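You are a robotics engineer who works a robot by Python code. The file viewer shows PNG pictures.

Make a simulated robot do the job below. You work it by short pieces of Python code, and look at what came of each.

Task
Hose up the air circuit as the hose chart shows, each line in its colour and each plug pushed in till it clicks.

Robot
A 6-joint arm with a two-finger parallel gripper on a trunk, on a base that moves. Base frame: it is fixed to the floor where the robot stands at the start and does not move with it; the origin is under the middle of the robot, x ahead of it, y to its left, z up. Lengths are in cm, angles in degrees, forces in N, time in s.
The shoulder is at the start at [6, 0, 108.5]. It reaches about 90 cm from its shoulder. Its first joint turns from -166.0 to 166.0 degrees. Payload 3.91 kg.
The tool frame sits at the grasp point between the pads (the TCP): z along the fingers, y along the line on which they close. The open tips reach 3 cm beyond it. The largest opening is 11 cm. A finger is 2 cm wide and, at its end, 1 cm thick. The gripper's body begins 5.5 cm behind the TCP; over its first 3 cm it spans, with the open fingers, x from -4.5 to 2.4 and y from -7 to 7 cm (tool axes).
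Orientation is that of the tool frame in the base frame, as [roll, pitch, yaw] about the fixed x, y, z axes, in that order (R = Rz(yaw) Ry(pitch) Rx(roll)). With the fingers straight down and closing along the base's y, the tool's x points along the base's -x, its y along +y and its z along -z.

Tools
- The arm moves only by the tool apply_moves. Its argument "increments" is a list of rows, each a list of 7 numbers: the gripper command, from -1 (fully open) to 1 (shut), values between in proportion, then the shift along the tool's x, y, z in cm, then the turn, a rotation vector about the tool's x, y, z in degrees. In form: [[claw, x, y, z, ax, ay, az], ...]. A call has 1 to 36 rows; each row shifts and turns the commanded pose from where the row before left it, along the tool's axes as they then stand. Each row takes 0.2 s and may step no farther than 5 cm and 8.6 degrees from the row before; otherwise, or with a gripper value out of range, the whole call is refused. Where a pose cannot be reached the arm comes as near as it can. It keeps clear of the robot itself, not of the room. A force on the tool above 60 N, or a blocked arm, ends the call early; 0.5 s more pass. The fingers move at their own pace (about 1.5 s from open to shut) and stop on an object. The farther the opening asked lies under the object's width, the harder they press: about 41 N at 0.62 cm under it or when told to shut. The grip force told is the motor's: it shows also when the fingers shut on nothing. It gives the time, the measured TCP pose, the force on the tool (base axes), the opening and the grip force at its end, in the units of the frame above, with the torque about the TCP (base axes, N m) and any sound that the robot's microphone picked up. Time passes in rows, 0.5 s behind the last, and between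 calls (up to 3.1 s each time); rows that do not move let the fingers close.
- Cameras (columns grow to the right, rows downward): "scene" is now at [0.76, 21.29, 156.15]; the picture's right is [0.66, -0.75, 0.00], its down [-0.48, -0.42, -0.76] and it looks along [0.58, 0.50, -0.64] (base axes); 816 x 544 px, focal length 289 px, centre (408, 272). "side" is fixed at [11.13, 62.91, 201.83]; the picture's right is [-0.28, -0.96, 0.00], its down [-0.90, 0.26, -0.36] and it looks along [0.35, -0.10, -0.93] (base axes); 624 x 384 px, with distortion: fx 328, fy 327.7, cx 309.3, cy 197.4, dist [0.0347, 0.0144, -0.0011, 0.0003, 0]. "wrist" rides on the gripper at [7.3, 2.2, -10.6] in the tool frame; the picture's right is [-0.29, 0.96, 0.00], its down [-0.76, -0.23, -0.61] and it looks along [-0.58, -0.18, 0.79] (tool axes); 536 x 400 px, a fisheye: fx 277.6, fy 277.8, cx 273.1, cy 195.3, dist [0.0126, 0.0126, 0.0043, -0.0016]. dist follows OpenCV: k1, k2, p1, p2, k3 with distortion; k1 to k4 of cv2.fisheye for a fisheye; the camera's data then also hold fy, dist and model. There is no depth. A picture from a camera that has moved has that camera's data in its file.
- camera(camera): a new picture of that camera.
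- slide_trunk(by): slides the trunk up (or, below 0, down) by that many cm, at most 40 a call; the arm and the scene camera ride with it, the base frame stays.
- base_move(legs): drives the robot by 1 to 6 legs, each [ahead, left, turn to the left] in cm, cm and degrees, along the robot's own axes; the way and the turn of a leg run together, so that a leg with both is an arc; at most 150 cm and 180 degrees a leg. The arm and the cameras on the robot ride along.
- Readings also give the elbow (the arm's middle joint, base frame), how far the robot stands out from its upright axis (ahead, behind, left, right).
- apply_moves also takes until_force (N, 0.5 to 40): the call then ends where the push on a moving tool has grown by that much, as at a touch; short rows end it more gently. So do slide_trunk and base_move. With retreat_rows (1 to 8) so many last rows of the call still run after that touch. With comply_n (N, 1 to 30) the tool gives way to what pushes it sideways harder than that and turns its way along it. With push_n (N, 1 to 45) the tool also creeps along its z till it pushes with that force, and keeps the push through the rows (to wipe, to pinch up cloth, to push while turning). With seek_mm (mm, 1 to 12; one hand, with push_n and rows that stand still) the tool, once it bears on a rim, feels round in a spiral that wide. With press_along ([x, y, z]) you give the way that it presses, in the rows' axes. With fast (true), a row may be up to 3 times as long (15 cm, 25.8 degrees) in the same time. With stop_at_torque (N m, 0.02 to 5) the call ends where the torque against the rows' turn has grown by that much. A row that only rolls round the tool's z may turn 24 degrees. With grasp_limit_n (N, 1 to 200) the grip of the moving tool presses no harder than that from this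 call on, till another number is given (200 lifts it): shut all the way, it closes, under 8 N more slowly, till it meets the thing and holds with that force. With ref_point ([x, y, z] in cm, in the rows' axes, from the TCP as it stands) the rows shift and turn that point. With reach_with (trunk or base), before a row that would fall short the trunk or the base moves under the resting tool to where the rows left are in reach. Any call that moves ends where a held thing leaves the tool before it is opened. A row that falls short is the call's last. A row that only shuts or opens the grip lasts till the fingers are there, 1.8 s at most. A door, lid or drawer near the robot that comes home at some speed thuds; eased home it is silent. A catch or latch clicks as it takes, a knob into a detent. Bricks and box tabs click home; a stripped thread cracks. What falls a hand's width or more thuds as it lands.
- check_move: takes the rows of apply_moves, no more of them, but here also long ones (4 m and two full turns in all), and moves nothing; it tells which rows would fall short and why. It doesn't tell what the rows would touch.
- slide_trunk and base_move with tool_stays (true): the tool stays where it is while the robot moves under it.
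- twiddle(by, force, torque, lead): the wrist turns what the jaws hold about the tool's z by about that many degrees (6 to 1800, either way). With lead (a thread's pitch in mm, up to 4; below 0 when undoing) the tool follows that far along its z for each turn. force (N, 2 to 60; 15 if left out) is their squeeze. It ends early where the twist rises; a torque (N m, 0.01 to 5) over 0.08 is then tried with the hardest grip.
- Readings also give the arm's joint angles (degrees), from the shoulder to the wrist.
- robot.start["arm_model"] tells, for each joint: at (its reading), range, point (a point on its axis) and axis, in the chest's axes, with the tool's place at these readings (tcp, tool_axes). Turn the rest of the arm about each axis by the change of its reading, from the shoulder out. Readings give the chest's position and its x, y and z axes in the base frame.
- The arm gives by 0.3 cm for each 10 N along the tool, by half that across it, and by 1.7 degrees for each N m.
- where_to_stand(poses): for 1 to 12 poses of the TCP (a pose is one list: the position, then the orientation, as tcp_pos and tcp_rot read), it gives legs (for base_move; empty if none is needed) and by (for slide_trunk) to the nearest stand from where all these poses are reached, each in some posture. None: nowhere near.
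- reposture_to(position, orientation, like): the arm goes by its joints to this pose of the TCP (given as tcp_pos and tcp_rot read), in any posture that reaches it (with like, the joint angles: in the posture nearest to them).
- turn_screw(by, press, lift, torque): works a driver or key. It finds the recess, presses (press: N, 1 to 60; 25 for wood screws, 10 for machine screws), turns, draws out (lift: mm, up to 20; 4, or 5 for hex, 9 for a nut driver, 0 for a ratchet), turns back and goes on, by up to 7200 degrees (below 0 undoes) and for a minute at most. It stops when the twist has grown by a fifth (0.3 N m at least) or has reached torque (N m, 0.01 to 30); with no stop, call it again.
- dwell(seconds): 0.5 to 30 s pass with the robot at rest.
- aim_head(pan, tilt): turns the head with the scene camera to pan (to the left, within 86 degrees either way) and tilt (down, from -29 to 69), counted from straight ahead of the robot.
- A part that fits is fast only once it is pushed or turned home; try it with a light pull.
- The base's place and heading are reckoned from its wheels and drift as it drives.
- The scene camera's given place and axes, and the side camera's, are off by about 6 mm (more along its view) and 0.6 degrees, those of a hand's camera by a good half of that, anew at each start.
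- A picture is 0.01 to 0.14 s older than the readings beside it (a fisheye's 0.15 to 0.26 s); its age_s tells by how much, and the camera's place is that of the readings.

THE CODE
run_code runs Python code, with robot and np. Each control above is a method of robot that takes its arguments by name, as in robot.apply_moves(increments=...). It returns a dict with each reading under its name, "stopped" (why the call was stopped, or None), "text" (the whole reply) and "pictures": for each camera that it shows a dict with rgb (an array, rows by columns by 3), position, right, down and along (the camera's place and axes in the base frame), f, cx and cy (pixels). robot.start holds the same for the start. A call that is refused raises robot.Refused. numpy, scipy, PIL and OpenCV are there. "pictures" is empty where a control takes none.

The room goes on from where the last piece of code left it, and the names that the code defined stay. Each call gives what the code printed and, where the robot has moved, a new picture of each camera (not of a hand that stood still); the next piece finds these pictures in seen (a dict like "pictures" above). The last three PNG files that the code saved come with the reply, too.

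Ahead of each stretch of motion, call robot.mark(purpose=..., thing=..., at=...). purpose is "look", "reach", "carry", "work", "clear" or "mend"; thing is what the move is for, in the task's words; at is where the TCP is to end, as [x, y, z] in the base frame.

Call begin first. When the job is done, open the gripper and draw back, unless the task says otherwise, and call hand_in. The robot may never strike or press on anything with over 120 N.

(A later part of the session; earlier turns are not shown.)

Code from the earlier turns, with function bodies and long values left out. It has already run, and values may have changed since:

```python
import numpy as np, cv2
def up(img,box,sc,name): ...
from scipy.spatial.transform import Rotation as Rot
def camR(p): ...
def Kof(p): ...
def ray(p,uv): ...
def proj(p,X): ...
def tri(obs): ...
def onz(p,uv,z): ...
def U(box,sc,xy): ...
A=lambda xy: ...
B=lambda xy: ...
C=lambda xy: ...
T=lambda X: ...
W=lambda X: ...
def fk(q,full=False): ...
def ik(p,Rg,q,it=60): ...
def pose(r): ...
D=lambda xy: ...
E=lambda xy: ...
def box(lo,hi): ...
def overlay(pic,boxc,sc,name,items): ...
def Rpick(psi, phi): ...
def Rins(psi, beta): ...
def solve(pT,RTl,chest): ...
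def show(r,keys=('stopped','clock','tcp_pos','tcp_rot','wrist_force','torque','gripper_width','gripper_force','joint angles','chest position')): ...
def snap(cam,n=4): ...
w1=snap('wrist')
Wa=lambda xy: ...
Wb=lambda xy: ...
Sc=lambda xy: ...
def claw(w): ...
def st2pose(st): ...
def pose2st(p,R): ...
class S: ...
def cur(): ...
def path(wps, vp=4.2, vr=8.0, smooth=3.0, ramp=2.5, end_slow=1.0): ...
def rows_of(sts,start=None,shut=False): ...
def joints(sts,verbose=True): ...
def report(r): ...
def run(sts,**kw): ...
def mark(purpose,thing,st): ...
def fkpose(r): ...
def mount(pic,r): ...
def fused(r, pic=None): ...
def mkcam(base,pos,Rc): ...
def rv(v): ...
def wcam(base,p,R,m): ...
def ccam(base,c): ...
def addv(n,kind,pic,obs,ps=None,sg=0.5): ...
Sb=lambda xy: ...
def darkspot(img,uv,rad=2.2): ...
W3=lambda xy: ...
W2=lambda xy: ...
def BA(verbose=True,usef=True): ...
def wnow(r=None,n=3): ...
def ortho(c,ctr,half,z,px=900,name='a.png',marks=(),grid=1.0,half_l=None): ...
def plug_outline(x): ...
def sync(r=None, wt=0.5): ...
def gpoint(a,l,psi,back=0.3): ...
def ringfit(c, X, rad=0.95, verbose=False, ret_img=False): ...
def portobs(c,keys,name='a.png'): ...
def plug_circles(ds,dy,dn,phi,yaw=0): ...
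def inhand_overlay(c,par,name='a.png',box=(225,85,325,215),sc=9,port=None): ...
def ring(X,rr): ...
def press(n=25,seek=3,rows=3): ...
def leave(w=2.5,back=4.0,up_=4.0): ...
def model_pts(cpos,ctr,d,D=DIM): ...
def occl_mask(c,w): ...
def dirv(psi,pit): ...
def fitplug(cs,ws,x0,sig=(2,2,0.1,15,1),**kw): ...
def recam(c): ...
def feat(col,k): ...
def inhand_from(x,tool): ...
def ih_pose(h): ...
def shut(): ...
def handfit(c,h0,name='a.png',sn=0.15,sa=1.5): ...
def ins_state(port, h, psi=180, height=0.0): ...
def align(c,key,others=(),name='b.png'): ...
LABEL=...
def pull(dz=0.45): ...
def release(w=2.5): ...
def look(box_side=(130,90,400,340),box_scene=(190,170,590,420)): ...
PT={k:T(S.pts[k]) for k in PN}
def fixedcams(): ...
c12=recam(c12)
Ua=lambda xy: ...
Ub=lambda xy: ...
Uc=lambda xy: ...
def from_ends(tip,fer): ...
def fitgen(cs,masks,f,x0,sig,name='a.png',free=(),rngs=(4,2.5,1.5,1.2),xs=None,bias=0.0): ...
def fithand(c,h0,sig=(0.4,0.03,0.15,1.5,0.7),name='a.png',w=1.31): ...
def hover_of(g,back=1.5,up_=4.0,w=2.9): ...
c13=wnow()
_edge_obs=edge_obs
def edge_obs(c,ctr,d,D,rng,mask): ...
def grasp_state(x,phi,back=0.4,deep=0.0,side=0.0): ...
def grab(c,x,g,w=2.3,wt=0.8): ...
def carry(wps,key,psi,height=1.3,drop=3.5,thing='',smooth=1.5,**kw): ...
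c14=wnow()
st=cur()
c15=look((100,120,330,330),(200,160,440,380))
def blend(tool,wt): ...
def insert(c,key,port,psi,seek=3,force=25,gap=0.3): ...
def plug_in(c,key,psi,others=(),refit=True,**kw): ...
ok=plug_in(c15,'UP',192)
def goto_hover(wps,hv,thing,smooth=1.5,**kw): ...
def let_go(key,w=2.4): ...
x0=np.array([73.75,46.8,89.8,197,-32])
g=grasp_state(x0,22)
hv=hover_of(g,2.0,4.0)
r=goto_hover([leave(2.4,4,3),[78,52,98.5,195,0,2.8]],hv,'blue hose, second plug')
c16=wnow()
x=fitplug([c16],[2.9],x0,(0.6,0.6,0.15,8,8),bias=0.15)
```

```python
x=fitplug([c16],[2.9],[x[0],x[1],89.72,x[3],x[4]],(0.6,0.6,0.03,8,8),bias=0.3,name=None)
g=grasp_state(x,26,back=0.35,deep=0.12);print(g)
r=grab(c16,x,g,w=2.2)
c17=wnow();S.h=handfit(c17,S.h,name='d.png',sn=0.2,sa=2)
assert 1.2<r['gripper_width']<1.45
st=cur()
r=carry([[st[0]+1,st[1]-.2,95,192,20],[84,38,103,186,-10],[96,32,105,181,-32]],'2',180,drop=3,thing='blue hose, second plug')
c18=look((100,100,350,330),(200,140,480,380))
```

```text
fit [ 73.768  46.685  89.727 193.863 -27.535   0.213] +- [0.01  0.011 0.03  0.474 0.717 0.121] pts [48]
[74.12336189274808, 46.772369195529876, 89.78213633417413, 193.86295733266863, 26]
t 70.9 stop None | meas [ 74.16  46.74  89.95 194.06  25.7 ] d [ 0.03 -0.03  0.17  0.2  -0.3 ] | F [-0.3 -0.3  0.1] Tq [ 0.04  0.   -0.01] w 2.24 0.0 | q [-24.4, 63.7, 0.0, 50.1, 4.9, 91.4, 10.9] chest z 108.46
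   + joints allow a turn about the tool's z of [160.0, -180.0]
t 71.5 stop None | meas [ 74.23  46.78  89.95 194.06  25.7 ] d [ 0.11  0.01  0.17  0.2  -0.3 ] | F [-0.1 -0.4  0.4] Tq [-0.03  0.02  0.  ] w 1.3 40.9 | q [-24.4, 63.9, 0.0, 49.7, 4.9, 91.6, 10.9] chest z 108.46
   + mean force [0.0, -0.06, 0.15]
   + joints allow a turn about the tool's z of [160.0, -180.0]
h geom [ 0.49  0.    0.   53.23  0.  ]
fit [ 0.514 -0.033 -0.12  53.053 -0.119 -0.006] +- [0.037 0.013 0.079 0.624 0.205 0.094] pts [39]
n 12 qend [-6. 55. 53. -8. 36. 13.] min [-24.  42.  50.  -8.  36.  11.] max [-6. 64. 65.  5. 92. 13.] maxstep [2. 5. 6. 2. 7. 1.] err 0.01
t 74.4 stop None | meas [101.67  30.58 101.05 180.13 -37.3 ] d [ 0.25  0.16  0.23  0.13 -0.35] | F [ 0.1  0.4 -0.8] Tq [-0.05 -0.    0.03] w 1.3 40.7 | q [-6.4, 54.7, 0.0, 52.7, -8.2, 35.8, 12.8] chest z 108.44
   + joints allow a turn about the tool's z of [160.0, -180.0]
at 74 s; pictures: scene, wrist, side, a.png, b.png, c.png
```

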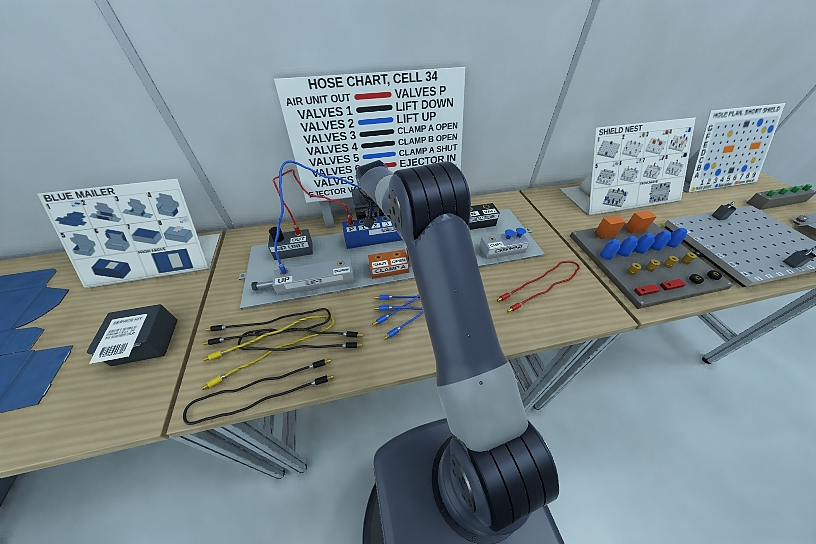

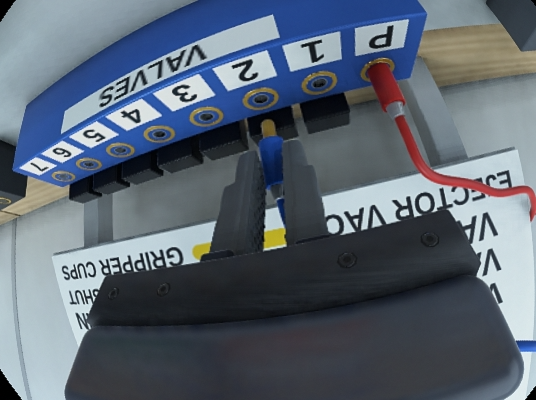

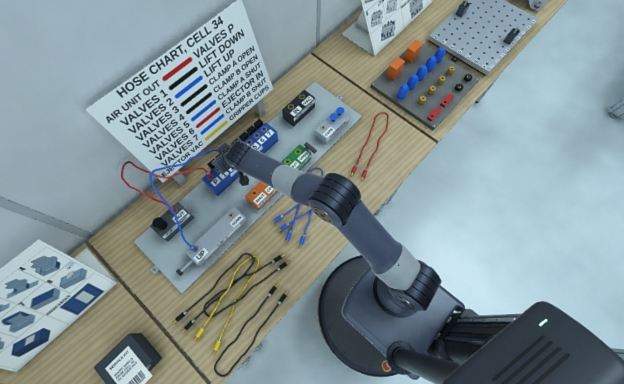

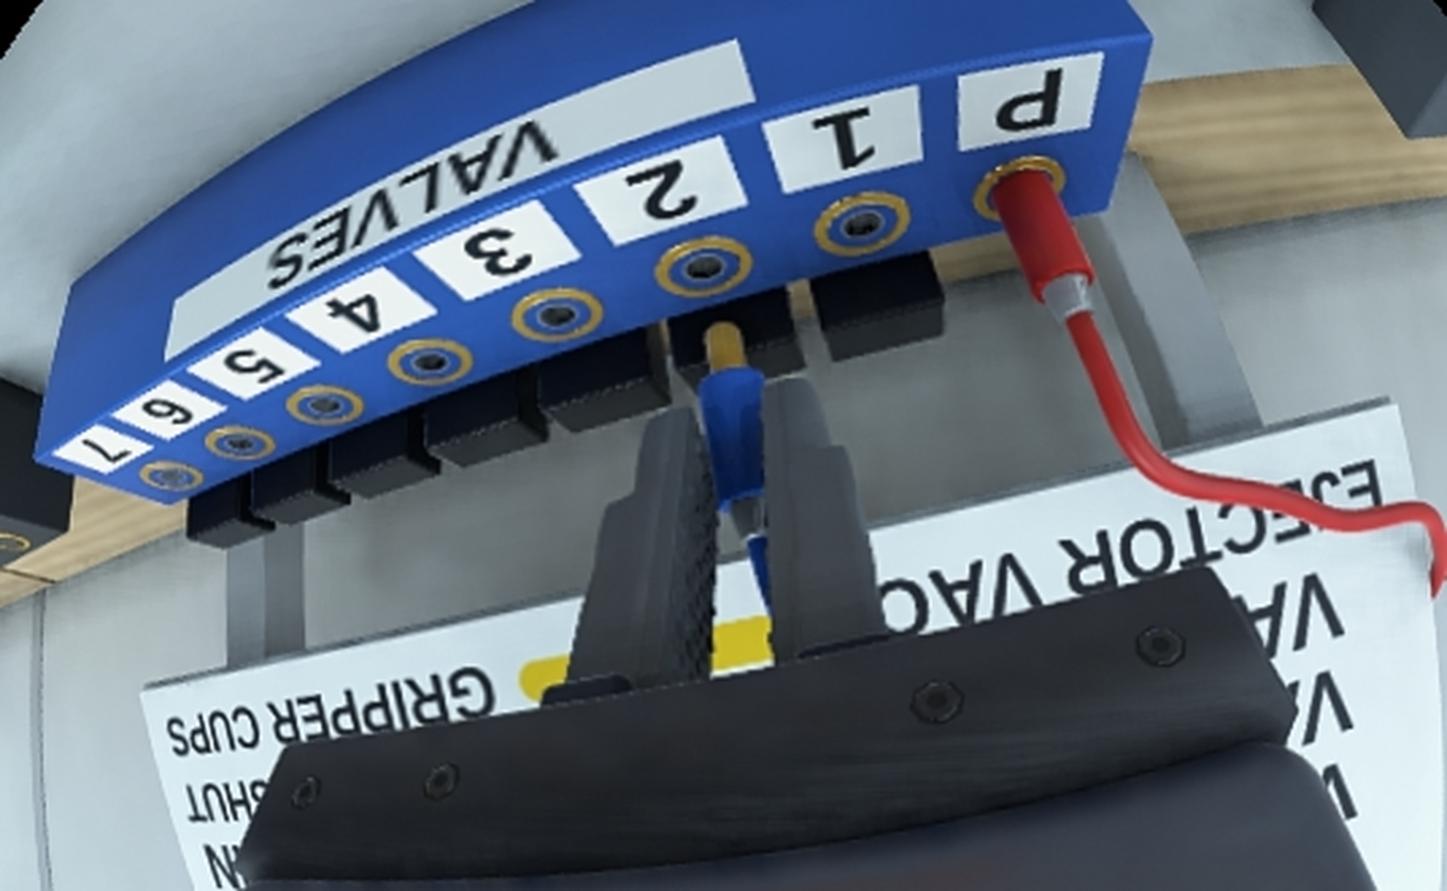

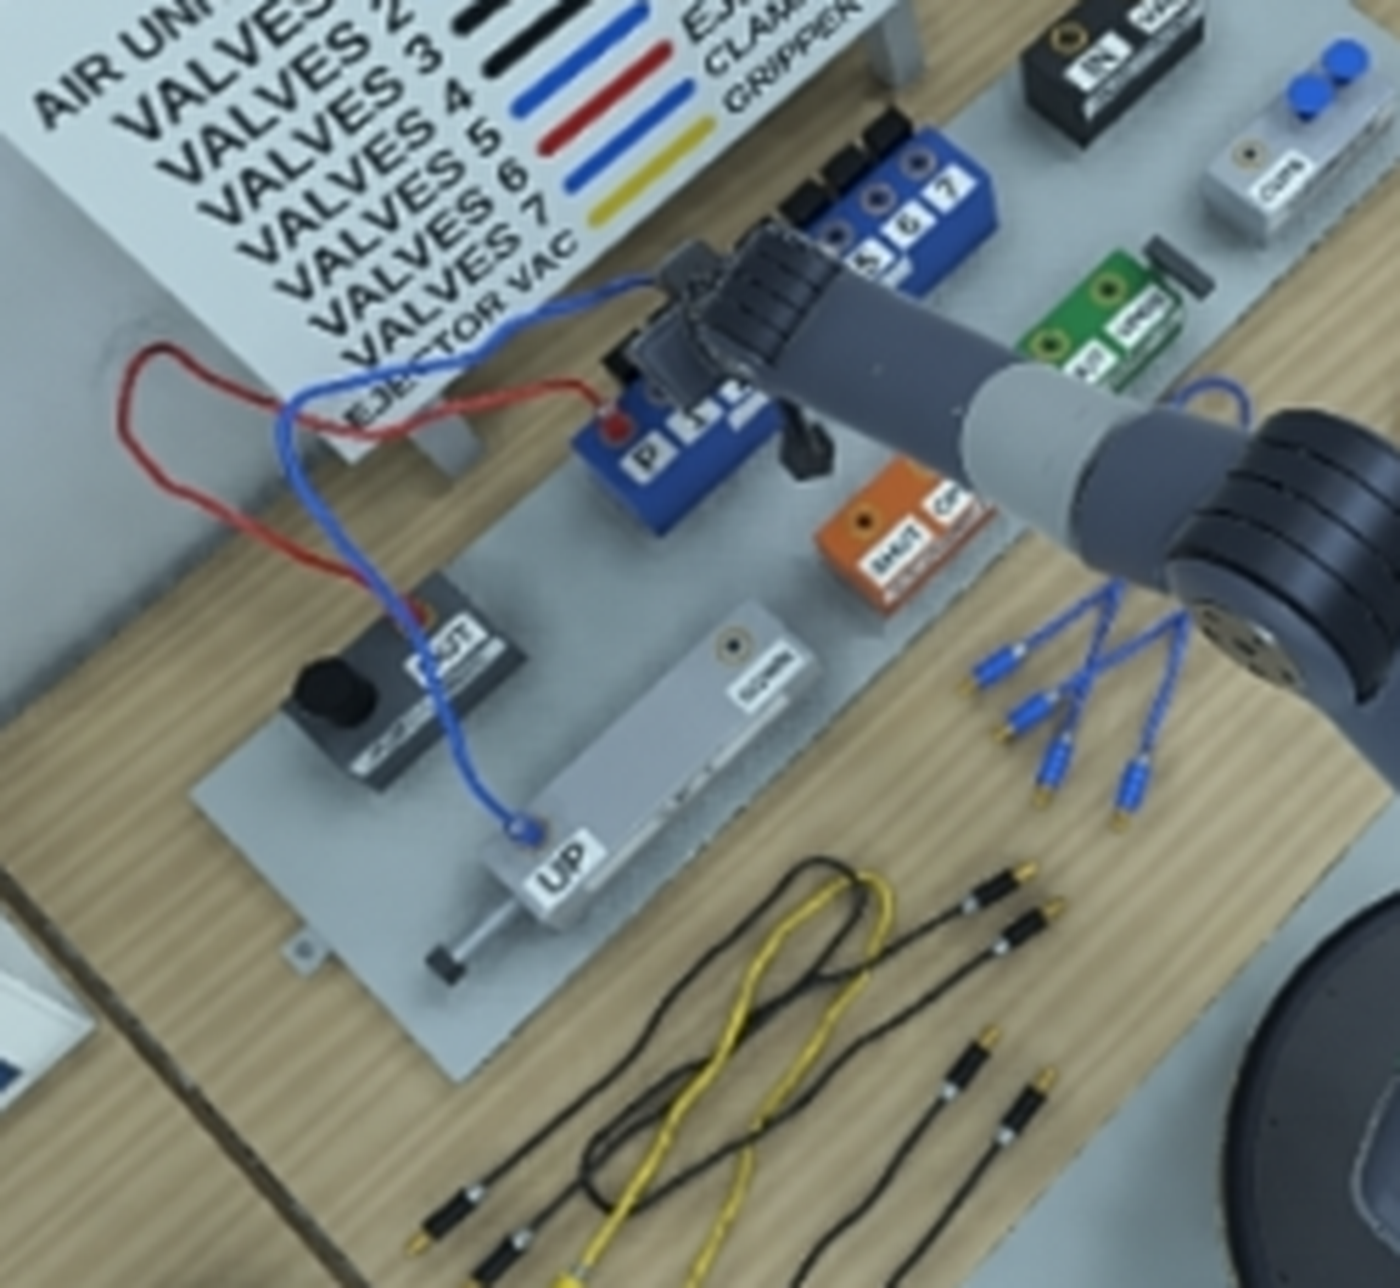

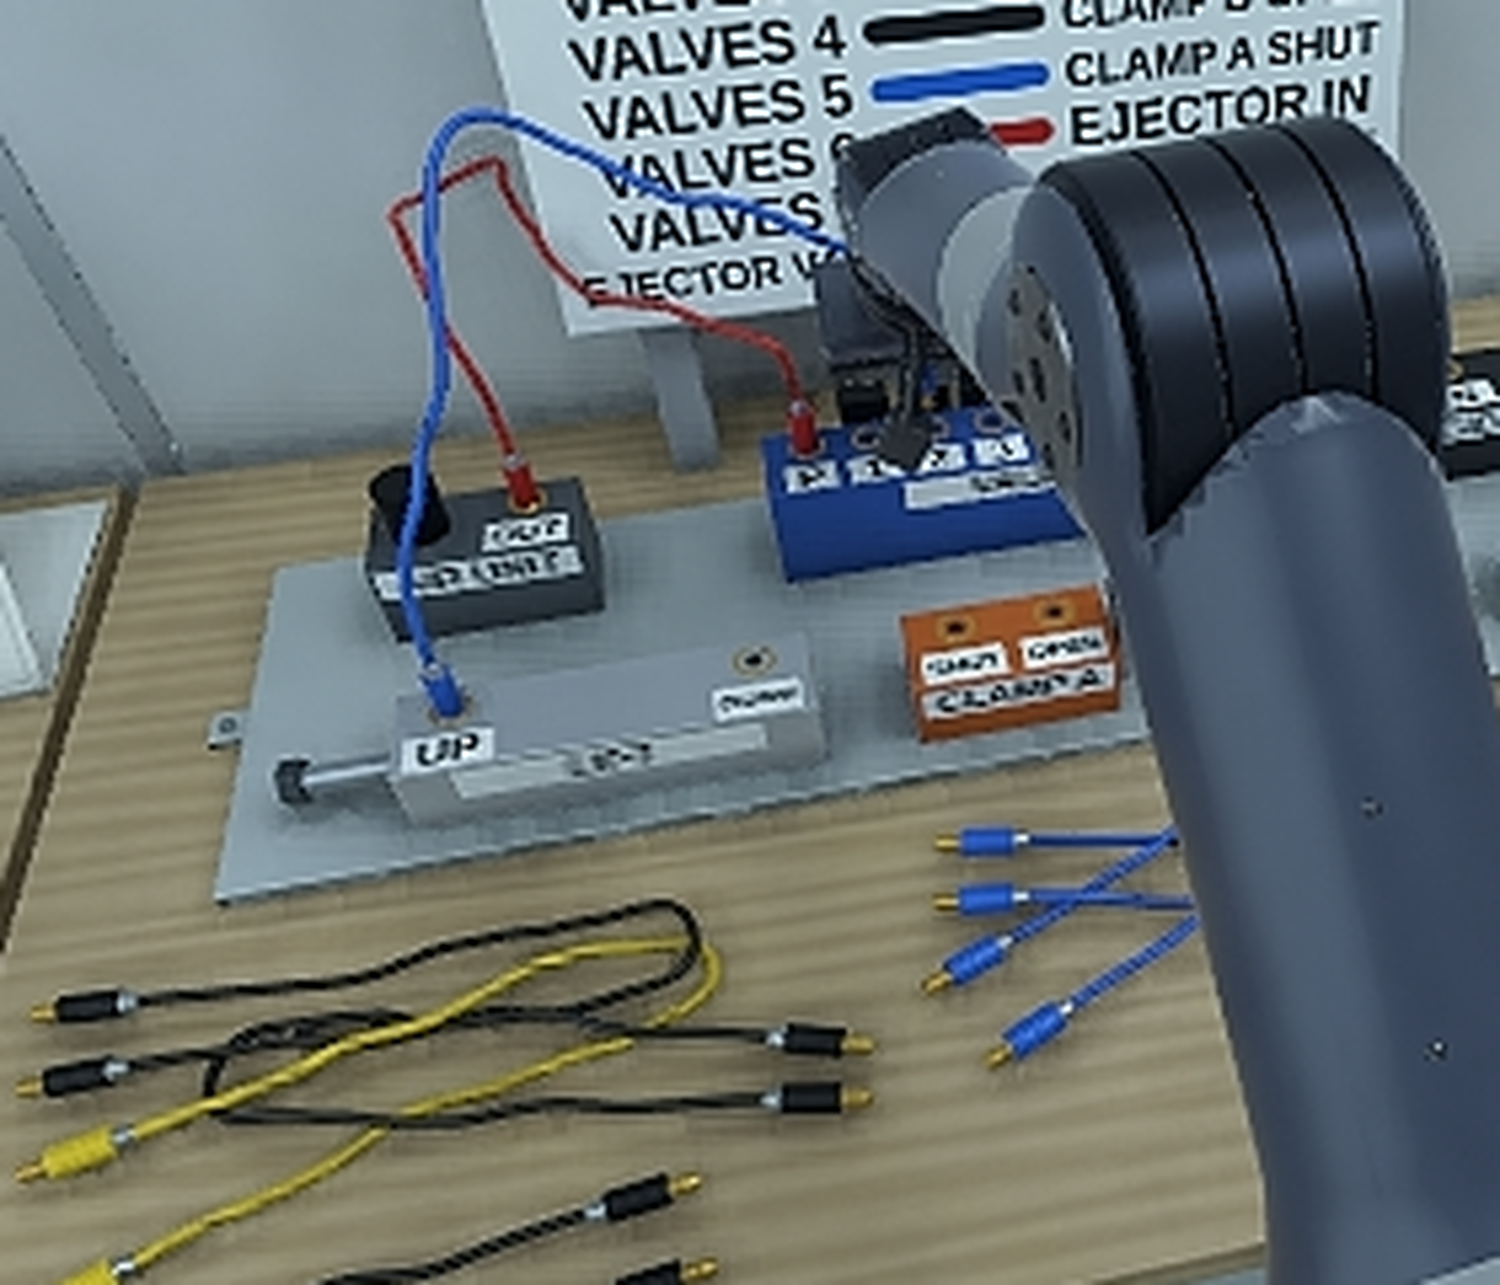

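```python
ok=plug_in(c18,'2',180,others=('1','3','4'));print(ok)
S.col='black';w1c=dict(S.cams['w1']);w1c['raw']=w1
xk3a=fitplug([w1c],[11],[58.5,50.5,88.77,282,0],(1,1,0.02,8,0.2),bias=0.4,name='a.png')
xk3b=fitplug([w1c],[11],[54.5,50,88.77,280,0],(1,1,0.02,8,0.2),bias=0.4,name=None)
```

```text
fit [ 0.478 -0.031 -0.1   53.047  0.164  0.01 ] +- [0.03  0.011 0.049 0.562 0.231 0.094] pts [37]
2 [260.4  98.8] [0.06 0.06] 60.0 0.99
1 [318.7  82.8] [0.06 0.03] 60.0 1.03
3 [205.  116.5] [0.03 0.02] 60.0 1.01
4 [158.8 133.7] [0.03 0.1 ] 58.4 1.03
port shift [0.05 0.06 0.  ]
corr [-0.12 -0.07 -1.21 -0.05  0.24]
t 75.1 stop None | meas [101.39  30.42  99.66 180.13 -37.3 ] d [-0.11 -0.05 -0.13  0.13 -0.35] | F [-0.8 -0.4 -0.4] Tq [-0.02 -0.02  0.03] w 1.3 40.9 | q [-6.2, 55.3, 0.0, 54.0, -8.4, 34.0, 13.0] chest z 108.44
   + joints allow a turn about the tool's z of [160.0, -180.0]
t 79.6 stop stopped in row 3: it sank and bears again, or is held from two sides; the commanded pose is now the measured one | meas [101.41  30.39  98.01 180.35 -40.1 ] d [-0.08 -0.08 -1.78  0.35 -3.15] | F [-2.3  0.   3.2] Tq [-0.04  0.06  0.03] w 1.3 40.9 | q [-6.1, 55.9, 0.0, 57.4, -9.3, 27.1, 13.9] chest z 108.41
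   + mean force [-1.61, -0.39, 7.96]
   + joints allow a turn about the tool's z of [160.0, -180.0]
   + the tool went since the first touch [-0.02, -0.05, -0.75]
   + heard snap
   + stopped in row 3 it sank and bears again, or is held from two sides; the commanded pose is now the measured one
depth 1.48 lateral [-0.08 -0.08] heard snap
t 80.3 stop None | meas [101.41  30.41  98.01 180.4  -40.  ] d [ 0.    0.02 -0.45  0.04  0.1 ] | F [-3.7 -1.1 -2.1] Tq [-0.06  0.21  0.  ] w 1.3 40.6 | q [-6.2, 55.9, 0.0, 57.4, -9.9, 27.3, 14.5] chest z 108.43
   + joints allow a turn about the tool's z of [160.0, -180.0]
PULL rose -0.0 Fz -2.1
False
fit [ 58.746  50.256  88.77  276.716  -0.005  -0.215] +- [0.016 0.02  0.02  0.94  0.2   0.076] pts [62]
fit [ 54.582  49.774  88.77  276.702   0.     -0.158] +- [0.015 0.019 0.02  0.889 0.2   0.075] pts [62]
at 80 s; pictures: scene, wrist, side, d.png, e.png, a.png
```

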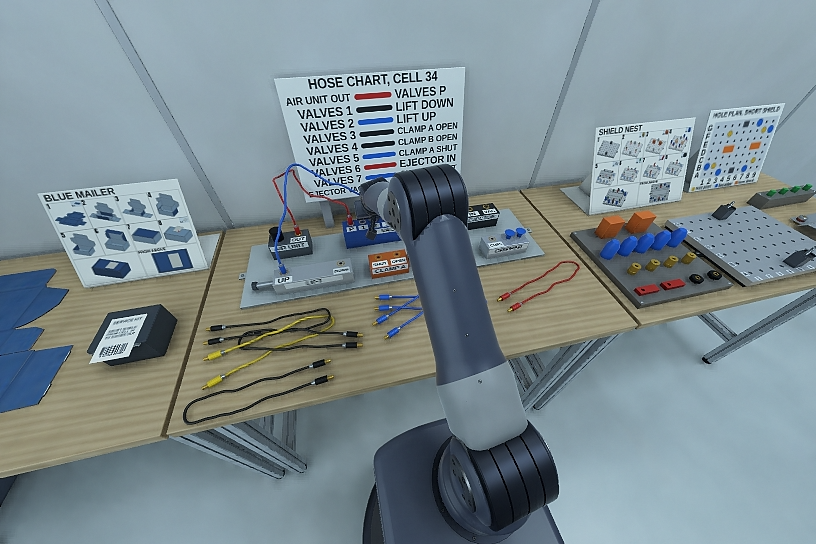

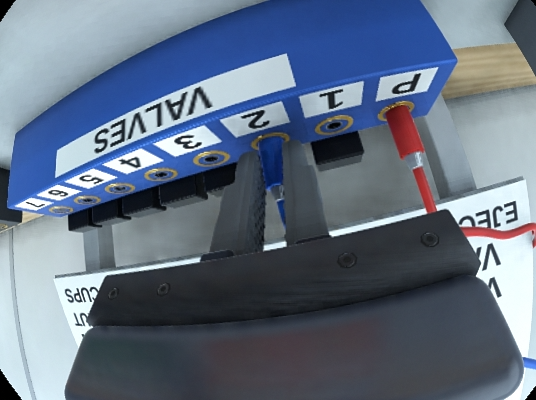

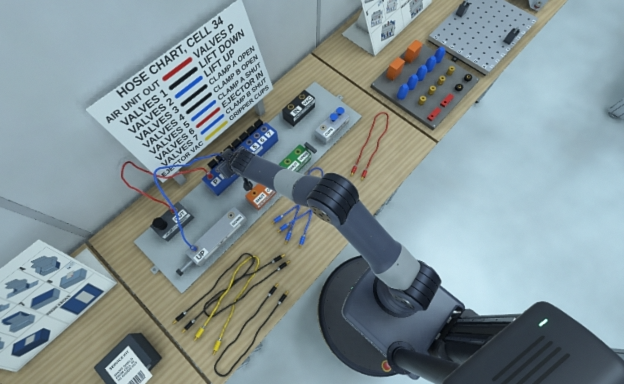

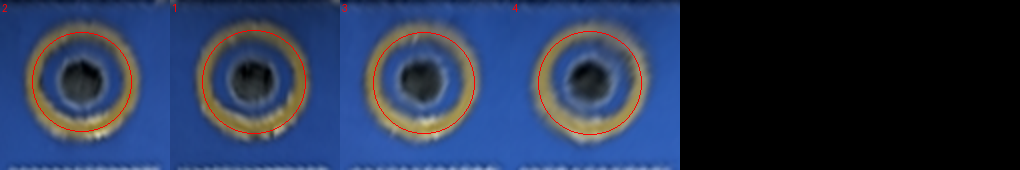

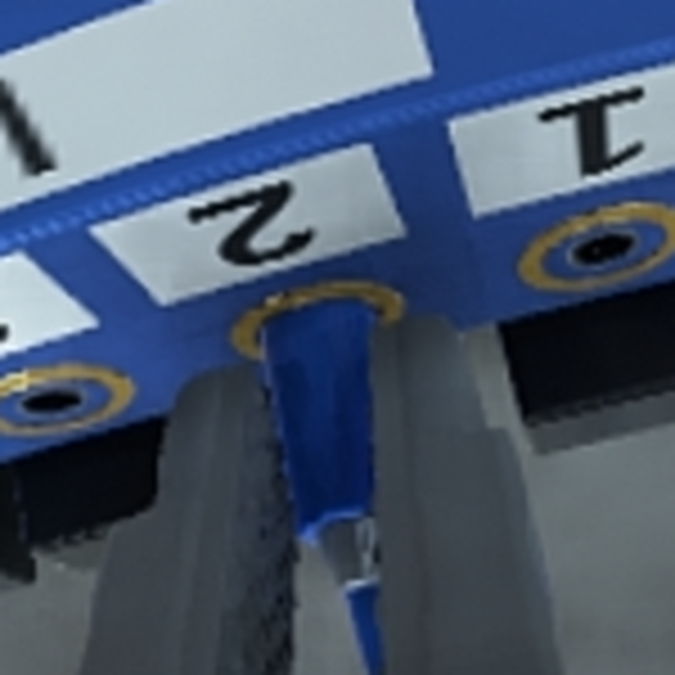

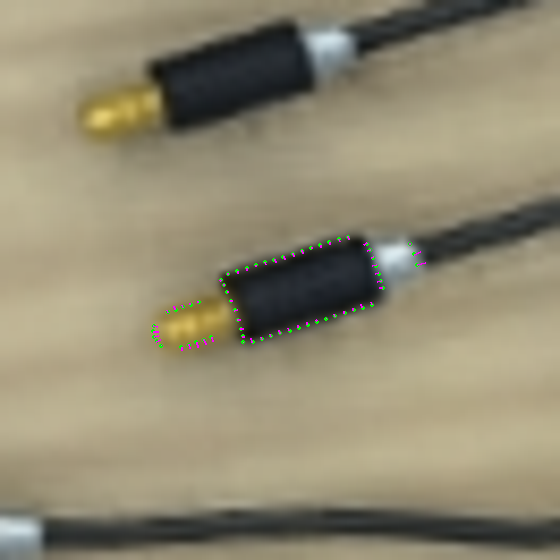

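```python
S.bias['black']=0.0
let_go('2')
g=grasp_state(xk3a,55);hv=hover_of(g,2.0,4.0)
r=goto_hover([leave(2.4,4,3.5),[80,37,105,210,0,2.8],[62,50,98.5,266,46,2.9]],hv,'black hose, first plug')
c19=wnow();up(c19['rgb'],(120,0,420,260),4,'b.png')
x=fitplug([c19],[2.9],xk3a,(0.6,0.6,0.03,8,0.3),bias=0.3)
```

```text
t 81.3 stop None | meas [101.4   30.4   98.01 180.39 -39.8 ] d [-0.01  0.01 -0.45  0.04  0.3 ] | F [ 0.4  0.5 -0.7] Tq [ 0.01  0.03 -0.01] w 2.41 0.0 | q [-6.2, 55.8, 0.0, 57.3, -9.9, 27.6, 14.4] chest z 108.44
   + mean force [-0.18, 0.07, -0.06]
   + joints allow a turn about the tool's z of [160.0, -180.0]
n 21 qend [-59.  61.  65. -30. 101. -29.] min [-59.  39.  57. -30.  27. -31.] max [ -6.  61.  67.   2. 102.  15.] maxstep [5. 5. 5. 6. 8. 9.] err 0.01
t 86.1 stop None | meas [ 58.61  52.6   92.57 276.63  55.21] d [ 0.14 -0.04 -0.2  -0.08  0.21] | F [ 0.2 -0.   0.4] Tq [-0.01 -0.02 -0.03] w 2.83 0.0 | q [-58.7, 61.3, 0.0, 64.9, -30.2, 101.1, -28.8] chest z 108.51
   + joints allow a turn about the tool's z of [200.0, -140.0]
fit [ 58.727  50.591  88.772 276.37    0.055   0.122] +- [0.012 0.016 0.029 0.366 0.273 0.092] pts [49]
at 86 s; pictures: scene, wrist, side, b.png, a.png
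```

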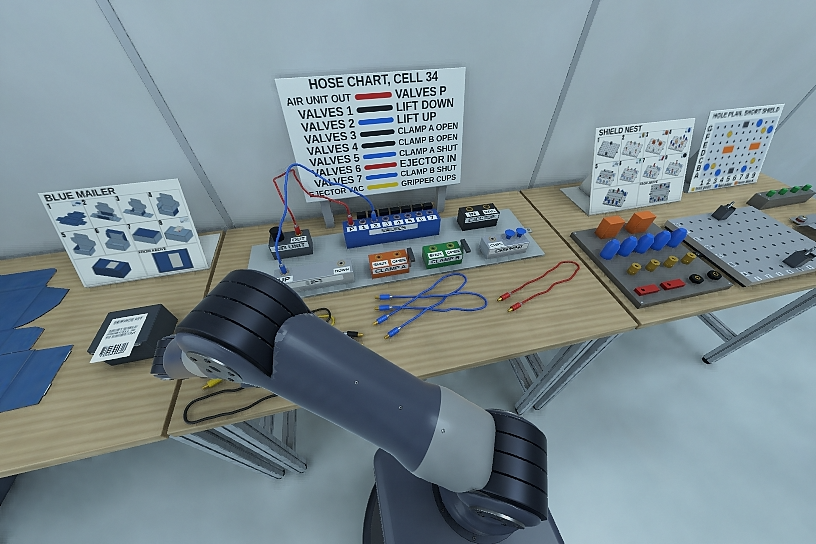

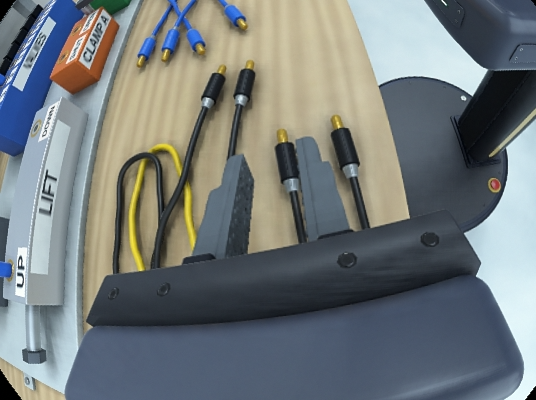

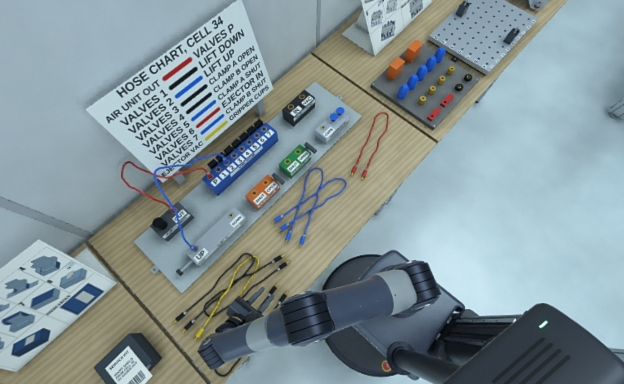

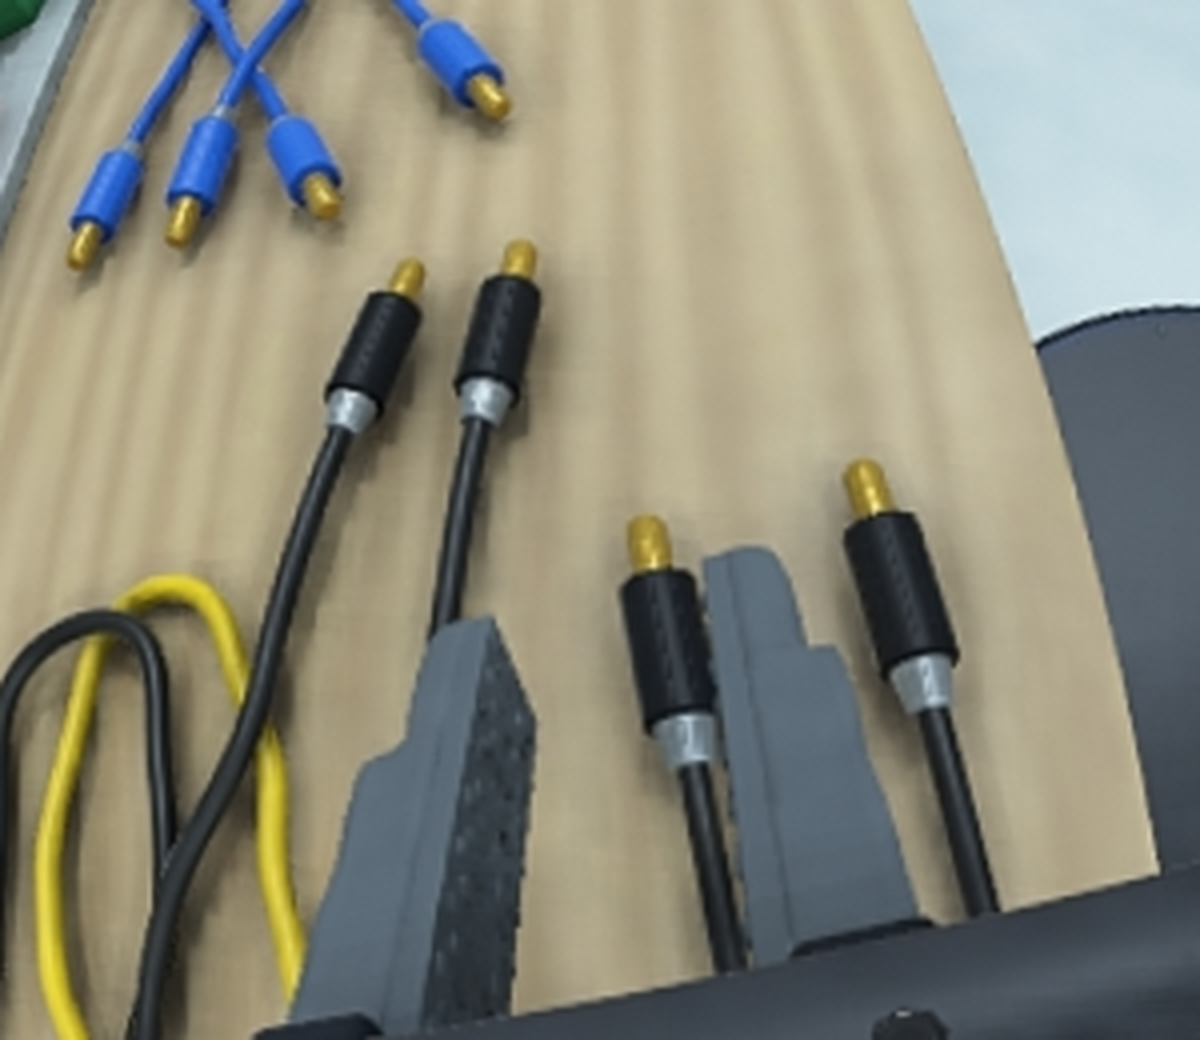

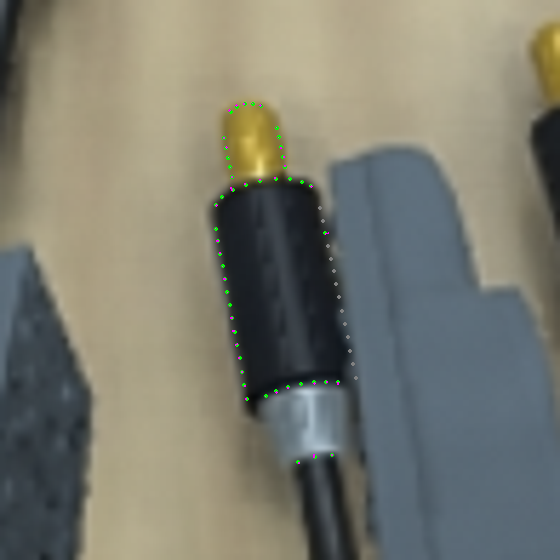

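```python
S.bias['black']=0.1
def flat_grasp(x,phi=55,back=0.35,side=0.0):
    g=grasp_state([x[0],x[1],x[2],x[3],0],phi,back=back,side=side);f=np.radians(phi)
    g[2]=88.68+(0.45*np.sin(f)+0.5*np.cos(f)-0.655);return g
g=flat_grasp(x);print(g)
r=grab(c19,x,g,w=2.3)
c20=wnow();S.h=handfit(c20,S.h,name='d.png',sn=0.1,sa=0.7)
assert 1.2<r['gripper_width']<1.45
st=cur()
r=carry([[st[0]+.5,st[1],94,270,49],[70,46,102,225,5],[82,43,102.5,192,-29]],'DOWN',187,drop=3,thing='black hose, first plug')
c21=look((100,100,350,384),(170,140,480,430))
```

```text
[58.688545447505, 50.93906256910406, np.float64(88.68040663810558), 276.36985226759543, 55]
t 87.3 stop None | meas [ 58.56  50.91  88.77 276.6   55.2 ] d [-0.13 -0.03  0.09  0.23  0.2 ] | F [ 0.9 -0.2  0.1] Tq [0.   0.02 0.02] w 2.33 0.1 | q [-57.8, 64.1, 0.0, 67.8, -30.1, 95.8, -26.9] chest z 108.51
   + joints allow a turn about the tool's z of [200.0, -140.0]
t 87.8 stop None | meas [ 58.56  50.96  88.74 276.51  54.9 ] d [-0.13  0.02  0.06  0.14 -0.1 ] | F [-0.8 -0.6  0.9] Tq [-0.01 -0.01  0.01] w 1.34 41.6 | q [-57.7, 64.1, 0.0, 67.8, -30.0, 95.7, -26.9] chest z 108.51
   + mean force [-0.57, -0.36, 1.05]
   + joints allow a turn about the tool's z of [200.0, -140.0]
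h geom [ 0.37  0.    0.02 54.85  0.  ]
fit [ 0.452 -0.028  0.106 54.38   0.219  0.056] +- [0.031 0.011 0.061 0.454 0.206 0.08 ] pts [43]
n 19 qend [-21.  41.  83. -23.  23.  34.] min [-58.  33.  67. -30.  23. -28.] max [-21.  64.  84.   1.  98.  34.] maxstep [ 4.  4.  2.  9.  7. 11.] err 0.0
t 92.1 stop None | meas [ 86.31  42.6   98.21 187.43 -35.5 ] d [-0.19  0.03 -0.17  0.43  0.12] | F [-0.3 -0.7 -1. ] Tq [-0.05 -0.02  0.01] w 1.34 40.8 | q [-21.0, 40.8, 0.0, 83.0, -22.4, 23.3, 33.2] chest z 108.53
   + joints allow a turn about the tool's z of [140.0, -200.0]
at 92 s; pictures: scene, wrist, side, a.png, b.png, c.png
```

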